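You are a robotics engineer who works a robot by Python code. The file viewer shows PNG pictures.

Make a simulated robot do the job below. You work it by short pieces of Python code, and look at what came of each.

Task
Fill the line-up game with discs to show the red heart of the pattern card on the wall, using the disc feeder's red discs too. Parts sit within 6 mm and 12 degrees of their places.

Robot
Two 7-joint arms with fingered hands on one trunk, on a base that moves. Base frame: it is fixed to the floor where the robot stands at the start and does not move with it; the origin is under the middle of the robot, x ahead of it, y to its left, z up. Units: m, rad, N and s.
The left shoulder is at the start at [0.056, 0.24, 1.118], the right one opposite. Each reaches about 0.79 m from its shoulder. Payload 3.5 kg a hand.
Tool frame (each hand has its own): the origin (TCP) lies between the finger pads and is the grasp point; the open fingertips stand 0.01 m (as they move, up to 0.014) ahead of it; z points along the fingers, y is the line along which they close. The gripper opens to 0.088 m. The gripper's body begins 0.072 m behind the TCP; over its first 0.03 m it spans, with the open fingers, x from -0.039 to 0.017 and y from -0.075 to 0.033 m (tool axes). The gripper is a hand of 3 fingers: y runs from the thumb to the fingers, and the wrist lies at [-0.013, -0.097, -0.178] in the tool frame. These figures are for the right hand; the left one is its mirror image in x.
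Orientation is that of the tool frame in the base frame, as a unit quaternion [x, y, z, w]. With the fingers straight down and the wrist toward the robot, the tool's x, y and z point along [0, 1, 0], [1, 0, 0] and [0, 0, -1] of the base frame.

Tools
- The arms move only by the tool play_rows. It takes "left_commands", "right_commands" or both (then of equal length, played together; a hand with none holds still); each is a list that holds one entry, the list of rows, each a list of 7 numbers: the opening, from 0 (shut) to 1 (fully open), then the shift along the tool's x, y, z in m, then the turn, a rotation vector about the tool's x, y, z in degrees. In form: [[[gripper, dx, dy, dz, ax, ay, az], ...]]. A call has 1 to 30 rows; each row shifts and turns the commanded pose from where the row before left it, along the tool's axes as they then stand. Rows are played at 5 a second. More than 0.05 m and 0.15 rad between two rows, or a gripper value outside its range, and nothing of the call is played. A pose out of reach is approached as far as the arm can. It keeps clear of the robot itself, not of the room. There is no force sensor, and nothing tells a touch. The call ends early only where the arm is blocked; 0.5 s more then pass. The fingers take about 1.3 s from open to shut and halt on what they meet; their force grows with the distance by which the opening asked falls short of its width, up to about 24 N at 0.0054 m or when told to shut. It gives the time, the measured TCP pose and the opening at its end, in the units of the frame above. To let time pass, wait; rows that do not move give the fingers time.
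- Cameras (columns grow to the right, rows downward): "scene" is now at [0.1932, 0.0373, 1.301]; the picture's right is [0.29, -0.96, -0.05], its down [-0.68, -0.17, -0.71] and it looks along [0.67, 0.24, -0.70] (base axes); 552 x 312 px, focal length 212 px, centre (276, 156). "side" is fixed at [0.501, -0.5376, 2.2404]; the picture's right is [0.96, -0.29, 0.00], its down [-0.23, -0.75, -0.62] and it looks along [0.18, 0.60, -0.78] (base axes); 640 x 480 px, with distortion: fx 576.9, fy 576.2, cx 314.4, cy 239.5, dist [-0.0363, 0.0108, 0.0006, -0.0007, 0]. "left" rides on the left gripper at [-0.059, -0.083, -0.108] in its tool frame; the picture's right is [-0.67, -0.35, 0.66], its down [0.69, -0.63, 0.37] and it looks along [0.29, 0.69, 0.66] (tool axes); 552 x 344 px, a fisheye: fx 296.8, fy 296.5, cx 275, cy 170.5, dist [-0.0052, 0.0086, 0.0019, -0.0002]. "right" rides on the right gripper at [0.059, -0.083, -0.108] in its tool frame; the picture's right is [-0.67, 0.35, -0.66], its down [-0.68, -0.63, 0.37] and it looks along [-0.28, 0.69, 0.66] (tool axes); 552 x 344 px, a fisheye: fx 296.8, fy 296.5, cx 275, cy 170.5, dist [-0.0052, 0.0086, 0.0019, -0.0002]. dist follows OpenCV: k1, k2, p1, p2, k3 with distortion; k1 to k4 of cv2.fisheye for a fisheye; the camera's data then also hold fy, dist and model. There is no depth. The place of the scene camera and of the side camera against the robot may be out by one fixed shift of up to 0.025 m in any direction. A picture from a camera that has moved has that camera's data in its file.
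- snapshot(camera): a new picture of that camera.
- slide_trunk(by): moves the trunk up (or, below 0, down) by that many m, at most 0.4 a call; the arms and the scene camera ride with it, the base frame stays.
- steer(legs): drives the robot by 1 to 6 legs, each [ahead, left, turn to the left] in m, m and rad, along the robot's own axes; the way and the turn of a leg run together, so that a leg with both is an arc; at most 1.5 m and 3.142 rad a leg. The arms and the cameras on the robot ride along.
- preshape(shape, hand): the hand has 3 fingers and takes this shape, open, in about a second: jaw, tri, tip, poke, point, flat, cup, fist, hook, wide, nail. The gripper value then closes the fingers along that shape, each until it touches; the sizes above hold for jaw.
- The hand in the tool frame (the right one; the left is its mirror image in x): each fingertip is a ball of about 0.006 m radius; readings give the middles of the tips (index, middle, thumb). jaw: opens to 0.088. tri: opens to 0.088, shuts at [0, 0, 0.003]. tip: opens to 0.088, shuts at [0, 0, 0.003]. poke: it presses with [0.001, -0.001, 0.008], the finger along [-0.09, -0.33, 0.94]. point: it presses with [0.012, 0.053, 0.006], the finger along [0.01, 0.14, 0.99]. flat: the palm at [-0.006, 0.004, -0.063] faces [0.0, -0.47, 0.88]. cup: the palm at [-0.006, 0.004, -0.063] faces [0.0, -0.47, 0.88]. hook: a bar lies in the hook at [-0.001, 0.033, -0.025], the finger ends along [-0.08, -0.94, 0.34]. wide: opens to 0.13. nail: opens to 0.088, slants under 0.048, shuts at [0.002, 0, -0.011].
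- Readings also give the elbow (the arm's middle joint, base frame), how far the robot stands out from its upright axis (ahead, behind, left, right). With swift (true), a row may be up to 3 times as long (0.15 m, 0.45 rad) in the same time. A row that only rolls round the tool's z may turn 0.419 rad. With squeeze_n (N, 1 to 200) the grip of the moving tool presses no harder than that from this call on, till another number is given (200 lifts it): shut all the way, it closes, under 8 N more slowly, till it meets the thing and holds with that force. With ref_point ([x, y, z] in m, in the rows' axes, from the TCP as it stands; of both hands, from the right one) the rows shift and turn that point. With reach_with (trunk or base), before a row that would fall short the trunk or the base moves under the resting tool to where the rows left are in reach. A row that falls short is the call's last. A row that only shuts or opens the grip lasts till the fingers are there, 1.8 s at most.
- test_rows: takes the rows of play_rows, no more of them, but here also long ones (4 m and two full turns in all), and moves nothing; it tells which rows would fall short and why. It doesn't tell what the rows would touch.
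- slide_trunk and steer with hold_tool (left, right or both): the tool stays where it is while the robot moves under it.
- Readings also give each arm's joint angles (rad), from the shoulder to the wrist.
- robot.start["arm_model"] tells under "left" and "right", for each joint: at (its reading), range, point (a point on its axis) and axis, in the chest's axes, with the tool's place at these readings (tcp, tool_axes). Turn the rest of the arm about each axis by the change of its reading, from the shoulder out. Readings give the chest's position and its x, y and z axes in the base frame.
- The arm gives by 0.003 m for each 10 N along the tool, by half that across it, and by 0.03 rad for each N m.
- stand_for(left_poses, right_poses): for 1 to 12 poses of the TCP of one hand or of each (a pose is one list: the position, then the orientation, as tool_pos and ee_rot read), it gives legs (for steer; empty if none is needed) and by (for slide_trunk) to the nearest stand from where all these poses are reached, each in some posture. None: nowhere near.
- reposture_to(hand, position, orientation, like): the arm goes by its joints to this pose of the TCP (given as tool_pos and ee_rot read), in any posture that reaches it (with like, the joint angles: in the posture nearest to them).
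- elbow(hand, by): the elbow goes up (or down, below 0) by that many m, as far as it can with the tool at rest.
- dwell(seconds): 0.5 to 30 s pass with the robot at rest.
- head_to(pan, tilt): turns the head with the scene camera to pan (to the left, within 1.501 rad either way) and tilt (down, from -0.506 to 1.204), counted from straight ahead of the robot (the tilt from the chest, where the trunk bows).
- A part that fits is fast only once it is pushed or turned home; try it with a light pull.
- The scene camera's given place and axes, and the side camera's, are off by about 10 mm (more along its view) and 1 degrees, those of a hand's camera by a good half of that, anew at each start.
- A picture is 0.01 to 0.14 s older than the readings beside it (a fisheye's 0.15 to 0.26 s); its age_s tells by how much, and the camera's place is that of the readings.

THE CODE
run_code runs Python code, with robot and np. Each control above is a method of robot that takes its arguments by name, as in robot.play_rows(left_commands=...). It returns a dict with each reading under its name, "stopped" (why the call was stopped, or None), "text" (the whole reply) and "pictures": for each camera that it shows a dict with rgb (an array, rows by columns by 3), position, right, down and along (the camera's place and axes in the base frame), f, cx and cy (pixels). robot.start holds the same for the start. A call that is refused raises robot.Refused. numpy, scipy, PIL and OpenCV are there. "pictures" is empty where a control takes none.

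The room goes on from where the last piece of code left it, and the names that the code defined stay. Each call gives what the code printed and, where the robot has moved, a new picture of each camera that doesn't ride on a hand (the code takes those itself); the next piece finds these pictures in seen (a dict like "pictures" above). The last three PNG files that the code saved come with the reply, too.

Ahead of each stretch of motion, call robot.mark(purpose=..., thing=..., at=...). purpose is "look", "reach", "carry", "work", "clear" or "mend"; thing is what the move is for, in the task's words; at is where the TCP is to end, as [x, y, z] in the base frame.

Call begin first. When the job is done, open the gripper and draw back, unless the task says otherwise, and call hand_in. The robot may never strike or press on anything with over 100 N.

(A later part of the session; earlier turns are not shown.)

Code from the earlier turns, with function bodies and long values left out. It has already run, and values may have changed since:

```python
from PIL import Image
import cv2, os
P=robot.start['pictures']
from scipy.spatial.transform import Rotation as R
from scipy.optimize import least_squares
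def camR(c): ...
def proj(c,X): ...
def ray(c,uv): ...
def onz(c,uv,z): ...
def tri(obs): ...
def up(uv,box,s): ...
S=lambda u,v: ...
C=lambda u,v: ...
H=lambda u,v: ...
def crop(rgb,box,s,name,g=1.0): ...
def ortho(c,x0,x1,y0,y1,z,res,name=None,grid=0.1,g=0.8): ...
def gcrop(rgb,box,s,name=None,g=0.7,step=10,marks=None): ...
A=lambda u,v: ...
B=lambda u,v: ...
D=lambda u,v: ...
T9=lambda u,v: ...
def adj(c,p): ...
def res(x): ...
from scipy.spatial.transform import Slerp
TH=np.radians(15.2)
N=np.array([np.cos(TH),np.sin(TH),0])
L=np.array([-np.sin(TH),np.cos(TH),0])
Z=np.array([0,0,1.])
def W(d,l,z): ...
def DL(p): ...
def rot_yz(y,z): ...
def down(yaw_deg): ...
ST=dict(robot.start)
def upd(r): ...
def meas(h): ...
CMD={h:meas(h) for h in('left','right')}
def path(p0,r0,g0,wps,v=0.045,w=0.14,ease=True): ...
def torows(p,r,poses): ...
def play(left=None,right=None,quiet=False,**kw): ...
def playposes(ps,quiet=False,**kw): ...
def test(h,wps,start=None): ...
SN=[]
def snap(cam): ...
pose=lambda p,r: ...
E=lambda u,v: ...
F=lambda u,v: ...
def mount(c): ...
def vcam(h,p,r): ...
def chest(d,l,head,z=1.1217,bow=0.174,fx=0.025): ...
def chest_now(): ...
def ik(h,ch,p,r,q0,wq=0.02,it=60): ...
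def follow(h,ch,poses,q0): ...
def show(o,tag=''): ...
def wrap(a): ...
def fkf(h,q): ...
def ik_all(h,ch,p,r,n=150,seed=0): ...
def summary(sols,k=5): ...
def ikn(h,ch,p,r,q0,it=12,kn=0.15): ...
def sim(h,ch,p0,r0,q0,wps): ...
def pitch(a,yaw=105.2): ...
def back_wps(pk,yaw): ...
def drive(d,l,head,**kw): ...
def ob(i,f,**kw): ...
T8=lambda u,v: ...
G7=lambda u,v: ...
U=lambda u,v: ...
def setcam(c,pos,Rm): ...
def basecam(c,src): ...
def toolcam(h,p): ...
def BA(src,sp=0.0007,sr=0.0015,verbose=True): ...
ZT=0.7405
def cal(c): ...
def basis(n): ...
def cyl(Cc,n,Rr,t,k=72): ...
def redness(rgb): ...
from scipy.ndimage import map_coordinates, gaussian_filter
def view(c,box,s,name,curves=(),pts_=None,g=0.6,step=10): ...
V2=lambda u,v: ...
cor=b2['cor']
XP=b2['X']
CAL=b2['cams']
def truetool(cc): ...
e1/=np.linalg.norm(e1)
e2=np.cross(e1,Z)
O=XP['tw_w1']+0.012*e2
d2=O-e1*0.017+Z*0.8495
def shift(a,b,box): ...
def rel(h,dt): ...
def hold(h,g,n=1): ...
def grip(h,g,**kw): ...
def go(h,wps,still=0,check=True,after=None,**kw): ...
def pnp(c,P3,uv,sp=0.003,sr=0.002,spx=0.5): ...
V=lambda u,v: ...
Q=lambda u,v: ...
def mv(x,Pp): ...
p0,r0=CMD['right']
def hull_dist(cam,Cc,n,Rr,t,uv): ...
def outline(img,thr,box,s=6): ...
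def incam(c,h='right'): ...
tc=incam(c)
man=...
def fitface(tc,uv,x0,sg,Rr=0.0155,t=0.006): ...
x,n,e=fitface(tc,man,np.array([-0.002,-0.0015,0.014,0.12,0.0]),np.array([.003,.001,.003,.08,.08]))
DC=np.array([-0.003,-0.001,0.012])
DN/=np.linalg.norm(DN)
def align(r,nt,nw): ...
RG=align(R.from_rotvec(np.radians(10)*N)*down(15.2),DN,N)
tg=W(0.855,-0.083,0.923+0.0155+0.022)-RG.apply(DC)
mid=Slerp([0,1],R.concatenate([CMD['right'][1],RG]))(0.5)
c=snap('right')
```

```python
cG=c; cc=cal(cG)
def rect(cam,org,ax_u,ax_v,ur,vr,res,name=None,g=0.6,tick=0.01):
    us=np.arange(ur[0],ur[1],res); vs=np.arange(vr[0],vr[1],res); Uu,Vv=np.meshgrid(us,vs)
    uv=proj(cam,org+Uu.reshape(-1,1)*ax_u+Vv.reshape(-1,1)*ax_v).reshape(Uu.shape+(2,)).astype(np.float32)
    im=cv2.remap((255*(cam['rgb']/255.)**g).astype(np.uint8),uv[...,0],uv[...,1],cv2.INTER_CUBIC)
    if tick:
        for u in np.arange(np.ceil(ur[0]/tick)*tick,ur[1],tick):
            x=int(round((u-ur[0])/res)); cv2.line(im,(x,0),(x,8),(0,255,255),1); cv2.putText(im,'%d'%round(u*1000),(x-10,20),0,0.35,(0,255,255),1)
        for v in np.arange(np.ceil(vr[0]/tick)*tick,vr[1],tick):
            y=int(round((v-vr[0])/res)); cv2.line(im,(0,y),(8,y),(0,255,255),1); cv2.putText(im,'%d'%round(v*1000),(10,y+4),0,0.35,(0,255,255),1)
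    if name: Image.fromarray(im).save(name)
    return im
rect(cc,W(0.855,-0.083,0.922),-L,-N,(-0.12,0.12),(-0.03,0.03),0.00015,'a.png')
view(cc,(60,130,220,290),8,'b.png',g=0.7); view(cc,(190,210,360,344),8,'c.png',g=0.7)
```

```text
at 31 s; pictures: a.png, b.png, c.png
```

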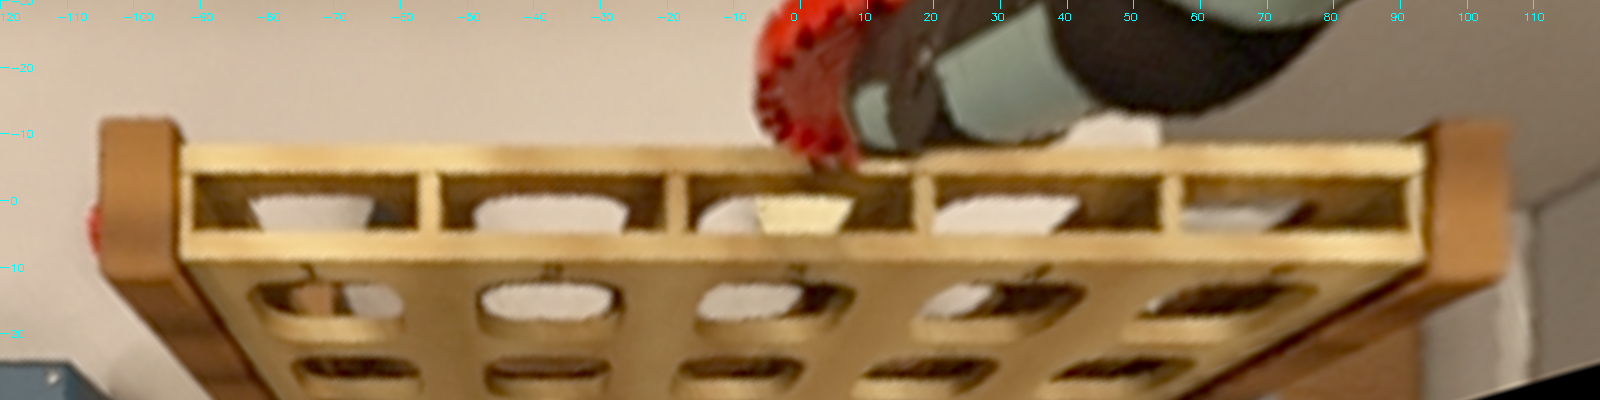

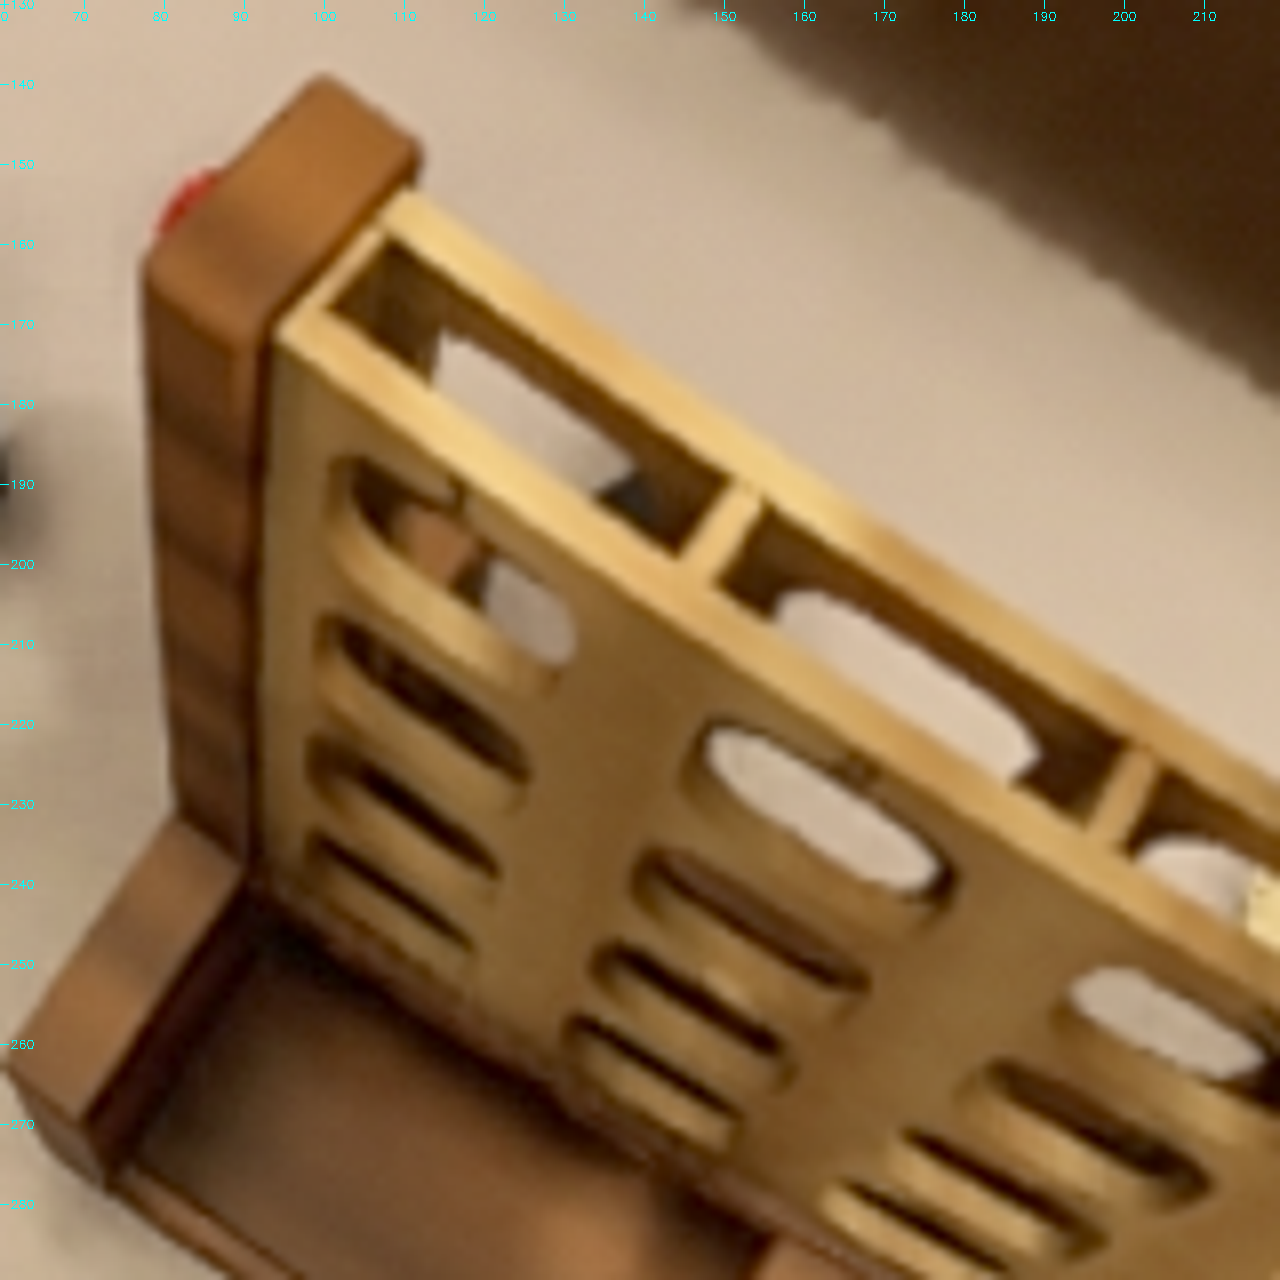

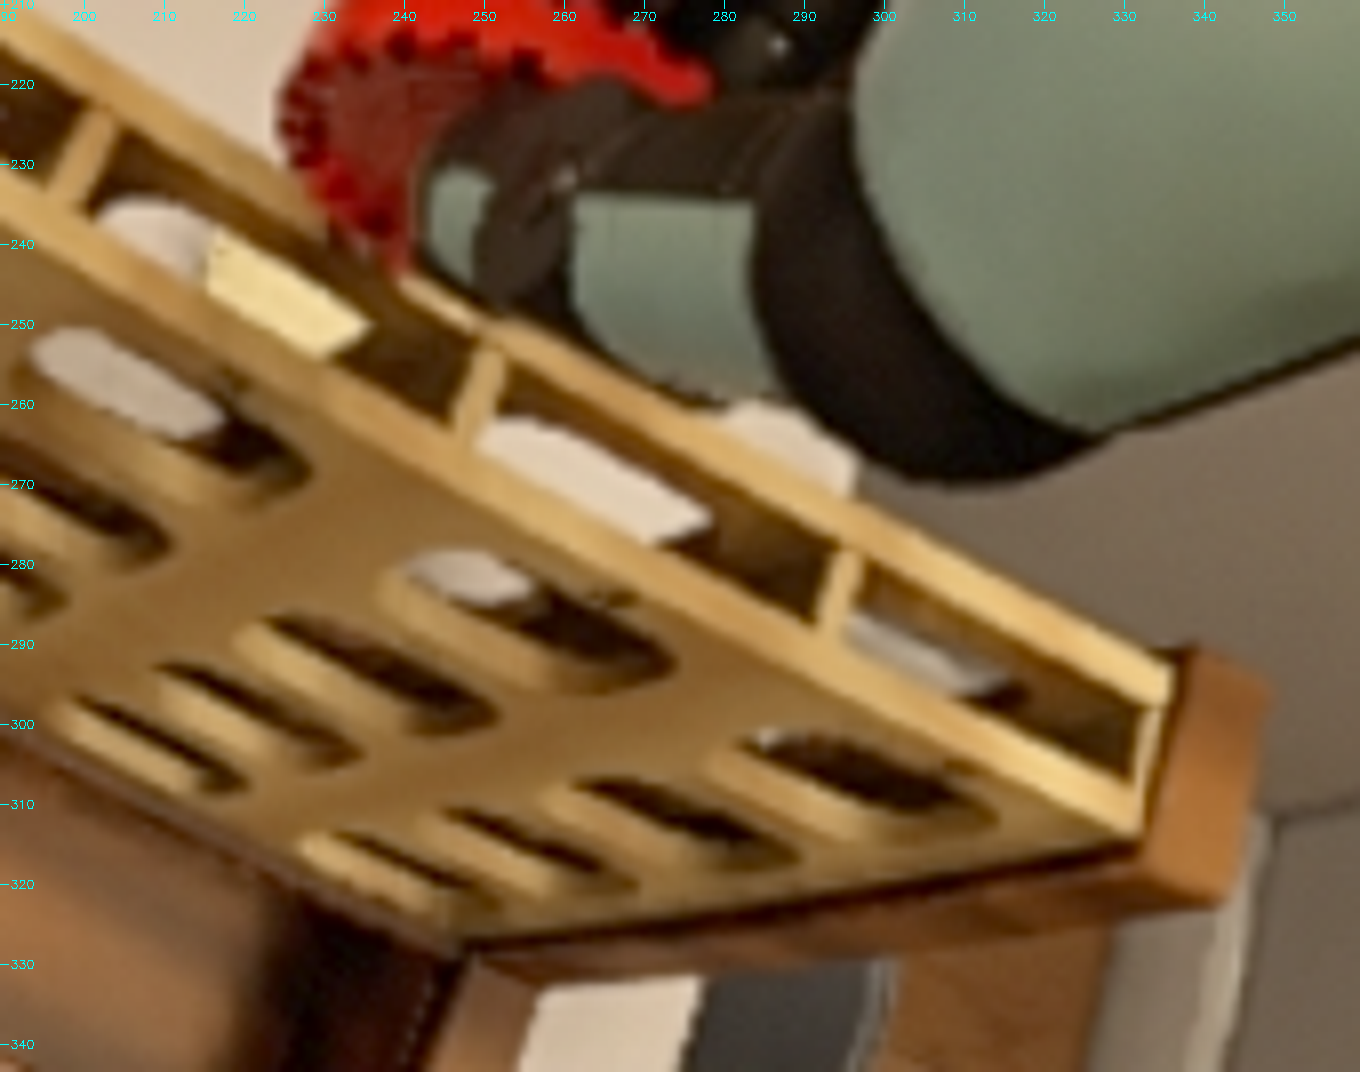

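```python
G0=W(0.8546,-0.083,0.922); PITCH=0.037
dw=cG['tp']+cG['tr'].apply(DC); print('disc',DL(dw),'normal',DL(cG['tr'].apply(DN)))
dl=G0+Z*(0.0155+0.004)-dw
r=go('right',[(CMD['right'][0]+dl,CMD['right'][1],0.0,0.01)],still=2)
c=snap('right'); cc=cal(c)
def slots(G,n=N,l=L): return [np.array([G+l*(k*PITCH+a*0.017)+n*b*0.0045 for a,b in((1,1),(1,-1),(-1,-1),(-1,1))]) for k in(2,1,0,-1,-2)]
dw=c['tp']+c['tr'].apply(DC); print(DL(dw-G0))
view(cc,(140,160,340,330),7,'a.png',slots(G0)+list(cyl(dw,c['tr'].apply(DN),0.0155,0.006)),g=0.7)
rect(cc,G0,-L,-N,(-0.12,0.12),(-0.03,0.03),0.00015,'b.png')
```

```text
disc [ 0.8518 -0.0841  0.9598] normal [ 1.     -0.0018  0.0018]
right n 4 t 32.0 dlz [ 0.8571 -0.0829  0.9558] err mm [-1.6 -1.8  1.2] deg [-0.11  0.06  0.08] open 0.006 j [ 1.77  1.22 -1.81  1.21 -1.49  0.72 -2.85]
[ 0.0016 -0.0007  0.0215]
at 32 s; pictures: scene, side, a.png, b.png
```

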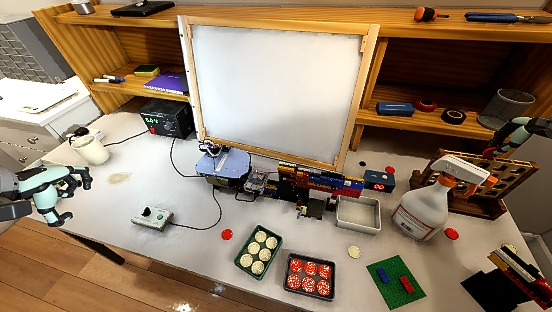

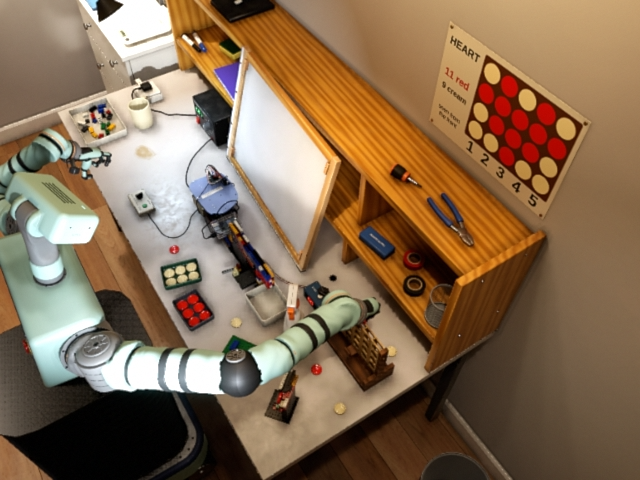

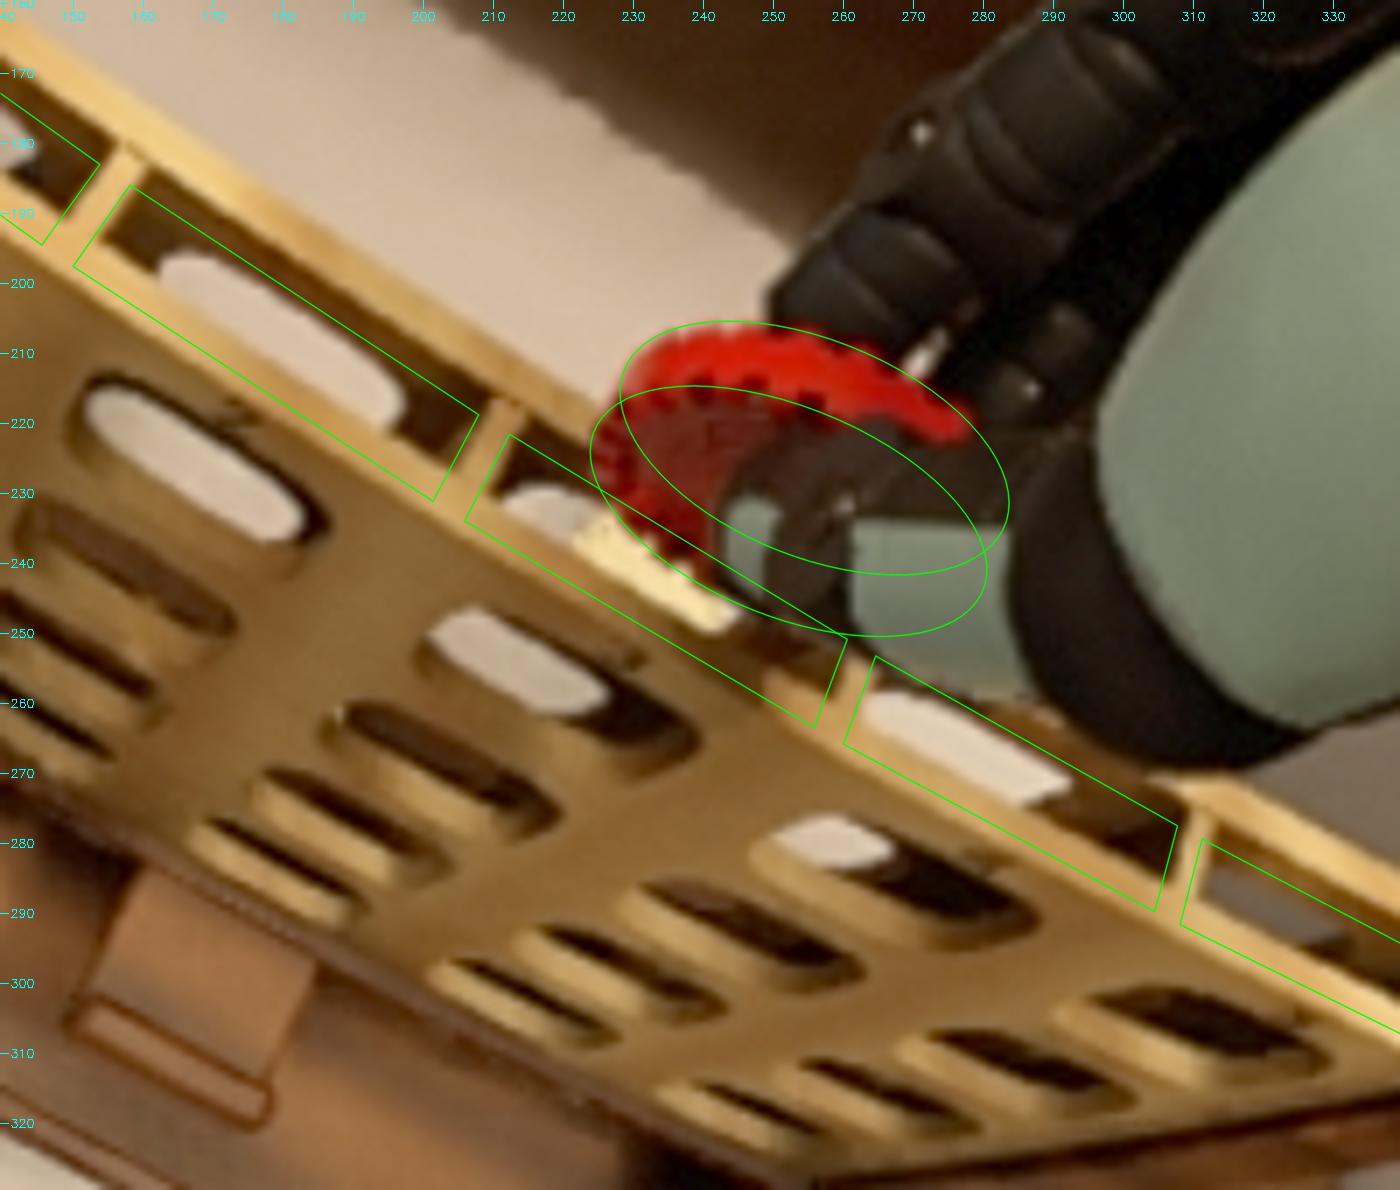

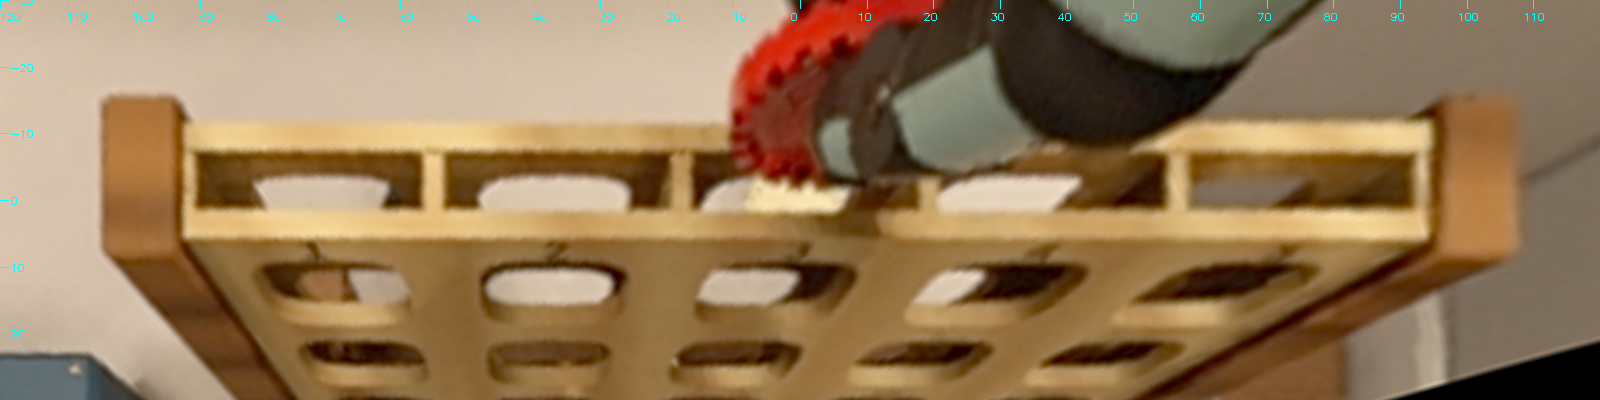

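```python
def sample_poly(Pp,closed=True,step=0.002,trim=0.001):
    out=[];tg=[]; n=len(Pp)
    for i in range(n if closed else n-1):
        a,b=Pp[i],Pp[(i+1)%n]; ln=np.linalg.norm(b-a); k=max(1,int((ln-2*trim)/step))
        for s in (np.arange(k)+.5)/k: out.append(a+(b-a)/ln*(trim+s*(ln-2*trim))); tg.append((b-a)/ln)
    return np.array(out),np.array(tg)
# game frame: x = depth (away from robot), y = left, z = up, origin at the mouth of column 3
def top_model():
    Pp=[];Tg=[]
    for k in range(-2,3):
        a,b=sample_poly(np.array([[sx*0.0045,k*PITCH+sy*0.017,0] for sx,sy in((1,1),(1,-1),(-1,-1),(-1,1))]),step=0.0015); Pp.append(a);Tg.append(b)
    for sx in(1,-1):
        a,b=sample_poly(np.array([[sx*0.0085,-0.092,0],[sx*0.0085,0.092,0]]),False,step=0.003); Pp.append(a);Tg.append(b)
    return np.vstack(Pp),np.vstack(Tg)
RGM=R.from_euler('z',TH)
HANDPOLY=np.array([(552,140),(500,160),(440,115),(375,97),(300,140),(248,190),(220,215),(222,240),(250,256),(300,275),(330,272),(410,235),(468,330),(468,344),(552,344)],np.int32)
def handmask(poly=HANDPOLY):
    m=np.zeros((344,552),np.uint8); cv2.fillPoly(m,[poly],1); m[:3]=1;m[-3:]=1;m[:,:3]=1;m[:,-3:]=1; return m
def gradimg(rgb,sg=0.8):
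    f=np.sqrt(rgb.astype(np.float32)/255.)
    f=gaussian_filter(f,(sg,sg,0)); return np.gradient(f,axis=1),np.gradient(f,axis=0)
def edge_resp(gr,uv,nn):
    r=0
    for ch in range(3):
        gx=map_coordinates(gr[0][...,ch],[uv[...,1],uv[...,0]],order=1,mode='nearest'); gy=map_coordinates(gr[1][...,ch],[uv[...,1],uv[...,0]],order=1,mode='nearest')
        r=r+(gx*nn[...,0]+gy*nn[...,1])**2
    return np.sqrt(r)
def fit_game(c,model,G,Rg=None,mask=None,rng_=0.005,sr=0.003,verbose=True):
    cc=cal(c); Rg=Rg or RGM; Pm,Tm=model; gr=gradimg(c['rgb']); mask=handmask() if mask is None else mask
    def pr(x):
        Rr=Rg*R.from_rotvec(x[3:]); X=G+Rg.apply(x[:3])+Rr.apply(Pm); uv=proj(cc,X); t=proj(cc,X+0.0005*Rr.apply(Tm))-uv; t/=np.linalg.norm(t,axis=1,keepdims=True); return uv,np.stack([-t[:,1],t[:,0]],1)
    def vis(uv):
        u=np.round(uv).astype(int); ok=(u[:,0]>=0)&(u[:,0]<552)&(u[:,1]>=0)&(u[:,1]<344); ok[ok]=mask[u[ok,1],u[ok,0]]==0; return ok
    uv0,nn=pr(np.zeros(6)); ok=vis(uv0); J=np.stack([(pr(np.eye(6)[i]*1e-3)[0]-uv0)/1e-3 for i in range(3)],-1)[ok]
    g=np.arange(-rng_,rng_+1e-9,0.0007); TT=np.stack(np.meshgrid(g,g,g,indexing='ij'),-1).reshape(-1,3)
    sub=slice(None,None,max(1,ok.sum()//200))
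    sc=np.tanh(edge_resp(gr,uv0[ok][sub]+np.einsum('nij,tj->tni',J[sub],TT),nn[ok][sub])/0.08).mean(1)-0.01*(np.linalg.norm(TT,axis=1)/0.004)**2
    x=np.r_[TT[sc.argmax()],0,0,0]
    for w in(2.0,1.5,1.25):
        uv,nn=pr(x); ok=vis(uv); s=np.arange(-w,w+.01,0.125); rsp=edge_resp(gr,uv[:,None]+s[None,:,None]*nn[:,None],nn[:,None]); k=rsp.argmax(1)
        ok&=(k>0)&(k<len(s)-1)&(rsp.max(1)>0.025); tgt=uv+s[k][:,None]*nn
        so=least_squares(lambda x:np.r_[((pr(x)[0]-tgt)*nn).sum(1)[ok]/0.6,x[:3]/0.003,x[3:]/sr*3],x,x_scale=0.001,loss='soft_l1'); x=so.x
    if verbose: print('game fit: off mm',(x[:3]*1000).round(1),'rot deg',np.degrees(x[3:]).round(2),'n',ok.sum(),'rms',(so.fun[:-6].std()*0.6).round(2))
    return G+Rg.apply(x[:3]),Rg*R.from_rotvec(x[3:]),cc
TOPM=top_model()
for s in(cG,c):
    Gf,Rf,cc=fit_game(s,TOPM,G0); dw=s['tp']+s['tr'].apply(DC); print('disc in game frame',Rf.inv().apply(dw-Gf)*1000,Rf.inv().apply(s['tr'].apply(DN)))
view(cc,(60,140,360,344),5,'a.png',pts_=Gf+Rf.apply(TOPM[0]),g=0.7)
ims=[rect(cal(SN[i]),G0-0.0085*N,-L,-Z,(-0.12,0.12),(-0.01,0.19),0.0003) for i in(3,17)]
ims.append(rect(cc,Gf-0.0085*N,-L,-Z,(-0.12,0.12),(-0.01,0.19),0.0003)); ims.append(rect(CAL[8],G0-0.0085*N,-L,-Z,(-0.12,0.12),(-0.01,0.19),0.0003))
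Image.fromarray(np.vstack([np.hstack(ims[:2]),np.hstack(ims[2:])])).save('b.png')
```

```text
game fit: off mm [-0.1  0.1  0.1] rot deg [ 0.02  0.   -0.06] n 321 rms 0.29
disc in game frame [-2.7217 -1.1351 37.6169] [ 1.     -0.0008  0.0018]
game fit: off mm [ 2.6 -0.6  0.5] rot deg [ 0.01 -0.   -0.01] n 277 rms 0.31
disc in game frame [-1.055  -0.1563 20.9074] [ 1.     -0.0016  0.0017]
at 32 s; pictures: a.png, b.png
```

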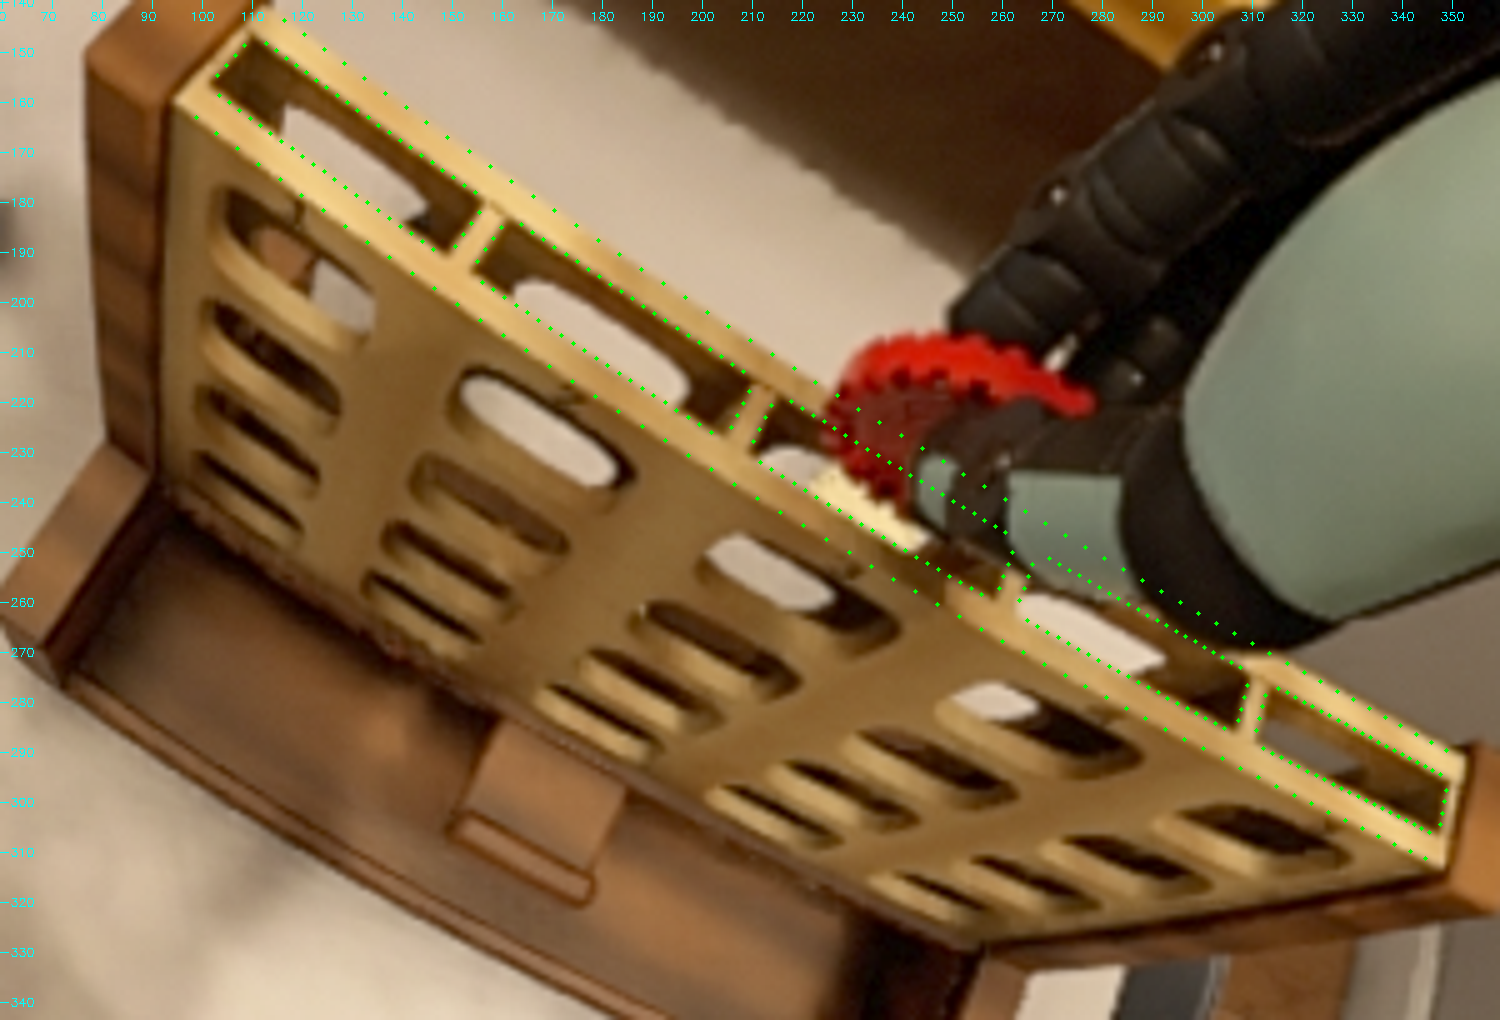

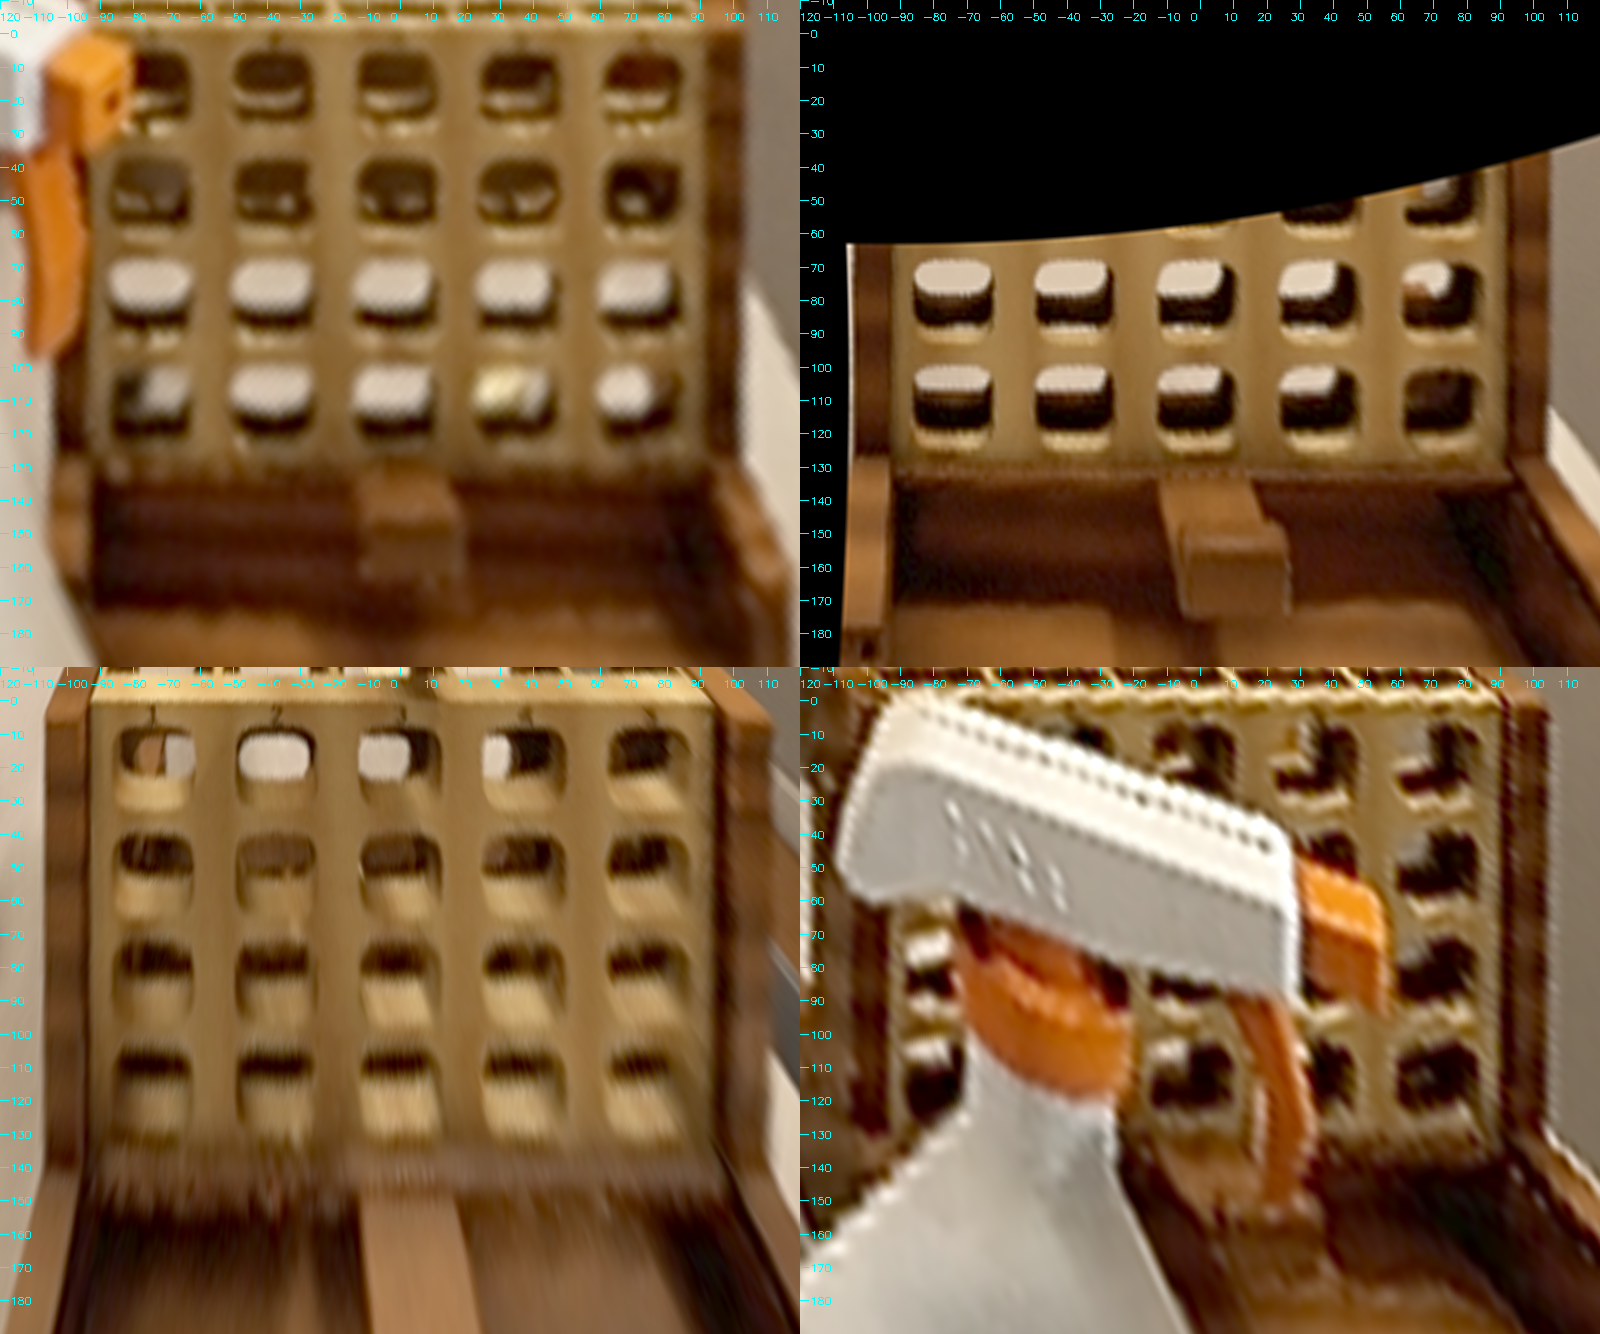

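```python
r=go('right',[(CMD['right'][0]+0.001*N-0.005*Z,CMD['right'][1],0.0,0.005),(CMD['right'][0]+0.001*N-0.015*Z,CMD['right'][1],0.0,0.005)],still=2)
c=snap('right'); Gf,Rf,cc=fit_game(c,TOPM,G0); dw=c['tp']+c['tr'].apply(DC); print('disc in game frame',Rf.inv().apply(dw-Gf)*1000,c['tips'])
view(cc,(170,160,340,300),8,'a.png',list(cyl(dw,c['tr'].apply(DN),0.0155,0.006)),g=0.6)
```

```text
right n 6 t 33.3 dlz [ 0.8569 -0.0806  0.9416] err mm [-2.8  0.5  2. ] deg [-0.11  0.06  0.08] open 0.006 j [ 1.74  1.21 -1.81  1.2  -1.49  0.69 -2.84]
game fit: off mm [1.7 2.5 1.6] rot deg [ 0.01  0.   -0.04] n 240 rms 0.31
disc in game frame [-0.368  -0.9212  5.6225] [[ 0.0052  0.0056  0.0031]
 [-0.0083  0.0079  0.0027]
 [-0.0003 -0.0102  0.0024]]
at 33 s; pictures: scene, side, a.png
```

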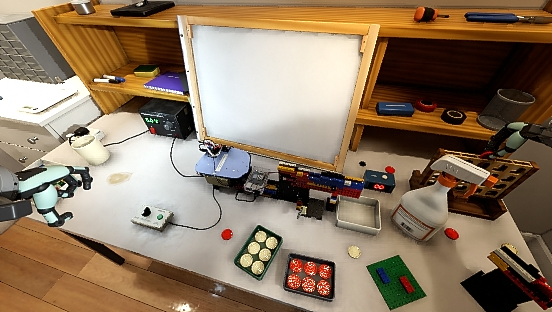

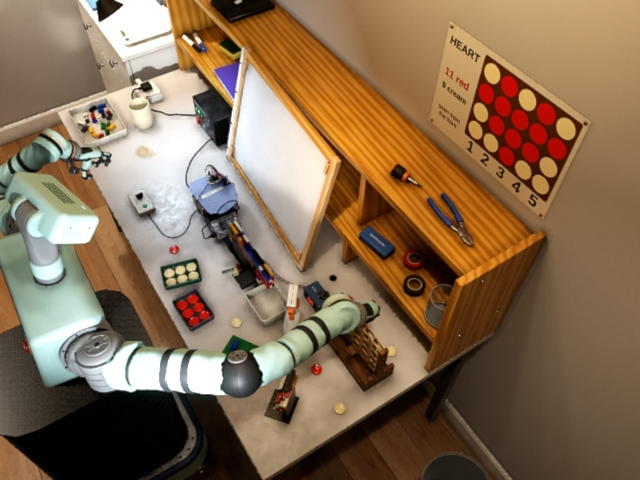

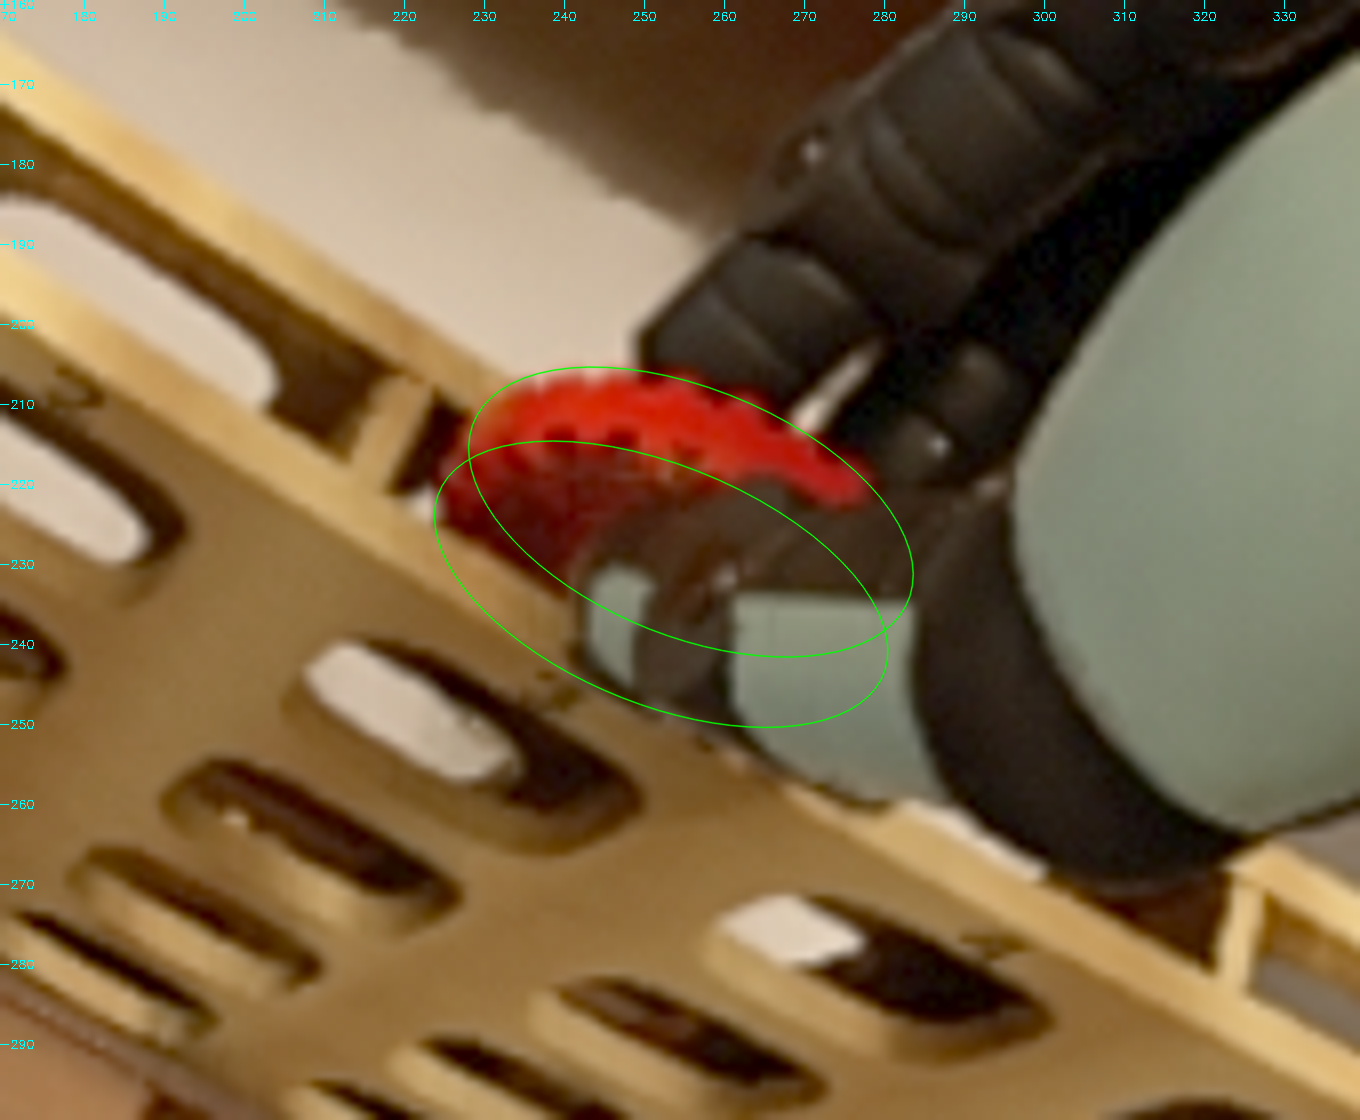

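```python
robot.mark(purpose='clear',thing="disc feeder's red disc",at=(CMD['right'][0]+0.04*Z).tolist())
r=grip('right',0.2)
V=lambda u,v:up((u,v),(0,0),4)
c17,e=pnp(SN[17],[XP['red2'],XP['cream2'],XP['g_base_fr']],[V(314,646),V(722,615),V(642,395)],sp=0.002,sr=0.001); print(e)
tn=['tw_a','tw_b','tw_blk','tw_yel','tw_red','tw_green','tw_w1']; uv=[V(398,1135),V(657,1298),V(588,778),V(479,928),V(893,1208),V(945,1152),V(808,1097)]
TP=np.array([XP[k] for k in tn])
s=least_squares(lambda x:(proj(c17,mv(np.r_[x[:2],0,0,0,x[2]],TP))-uv).ravel(),np.zeros(3),x_scale=0.001); xt=np.r_[s.x[:2],0,0,0,s.x[2]]; print(DL(xt[:3])*1000,np.degrees(xt[5]),s.fun.round(1))
def onplane(cam,uv,p0,n):
    d=ray(cam,uv); t=((p0-cam['position'])@n)/(d@n); return cam['position']+d*t[:,None]
for nm_,uv,ac in[('near wall inner top',[(190,253),(200,262.5),(210,270)],-0.004),('near wall outer',[(176,257.5),(192,268),(205,279)],-0.012),('tan edge +4',[(207,247.5),(221.5,258)],0.004),('tan edge +12',[(207,247.5),(221.5,258)],0.012),('tan studs+16',[(213.2,246.2),(220.3,251.3)],0.016),('tan studs+24',[(213.2,246.2),(220.3,251.3)],0.024),('tan studs+8',[(213.2,246.2),(220.3,251.3)],0.008)]:
    X=onplane(CAL[7],uv,O+ac*e2,e2); print(nm_,[(round((x-O)@e1,4),round(x[2],4)) for x in X])
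e1n=R.from_rotvec(xt[3:]).apply(e1); e2n=R.from_rotvec(xt[3:]).apply(e2); d2n=mv(xt,d2)
view(c17,(170,210,260,310),11,'a.png',cyl(d2n,e2n,0.0155,0.006),g=0.45)
gcrop(P['side']['rgb'],(262,380,302,425),22,'b.png',0.5)
c=snap('right'); view(cal(c),(60,140,360,344),4,'c.png',g=0.6)
```

```text
right n 1 t 34.6 dlz [ 0.8569 -0.0807  0.9417] err mm [-2.9  0.4  2.1] deg [-0.11  0.06  0.08] open 0.0177 j [ 1.74  1.21 -1.81  1.2  -1.49  0.69 -2.84]
[ 0.1  0.2 -0.  -0.2 -0.1 -0. ]
[-0.4321 -2.162   0.    ] 5.341625048293885 [ 0.8 -0.3 -0.1 -0.9  0.3  0.9  0.2  0.5 -0.6  0.2 -0.6  0.2 -0.3 -0.8]
near wall inner top [(np.float64(-0.0074), np.float64(0.8525)), (np.float64(-0.0195), np.float64(0.8483)), (np.float64(-0.0302), np.float64(0.8472))]
near wall outer [(np.float64(-0.0009), np.float64(0.848)), (np.float64(-0.0154), np.float64(0.8494)), (np.float64(-0.0307), np.float64(0.845))]
tan edge +4 [(np.float64(-0.014), np.float64(0.8617)), (np.float64(-0.0283), np.float64(0.8616))]
tan edge +12 [(np.float64(-0.0204), np.float64(0.8442)), (np.float64(-0.036), np.float64(0.8442))]
tan studs+16 [(np.float64(-0.0244), np.float64(0.8449)), (np.float64(-0.032), np.float64(0.845))]
tan studs+24 [(np.float64(-0.0309), np.float64(0.8282)), (np.float64(-0.0391), np.float64(0.8283))]
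tan studs+8 [(np.float64(-0.0179), np.float64(0.8616)), (np.float64(-0.0249), np.float64(0.8617))]
at 35 s; pictures: scene, side, a.png, b.png, c.png
```

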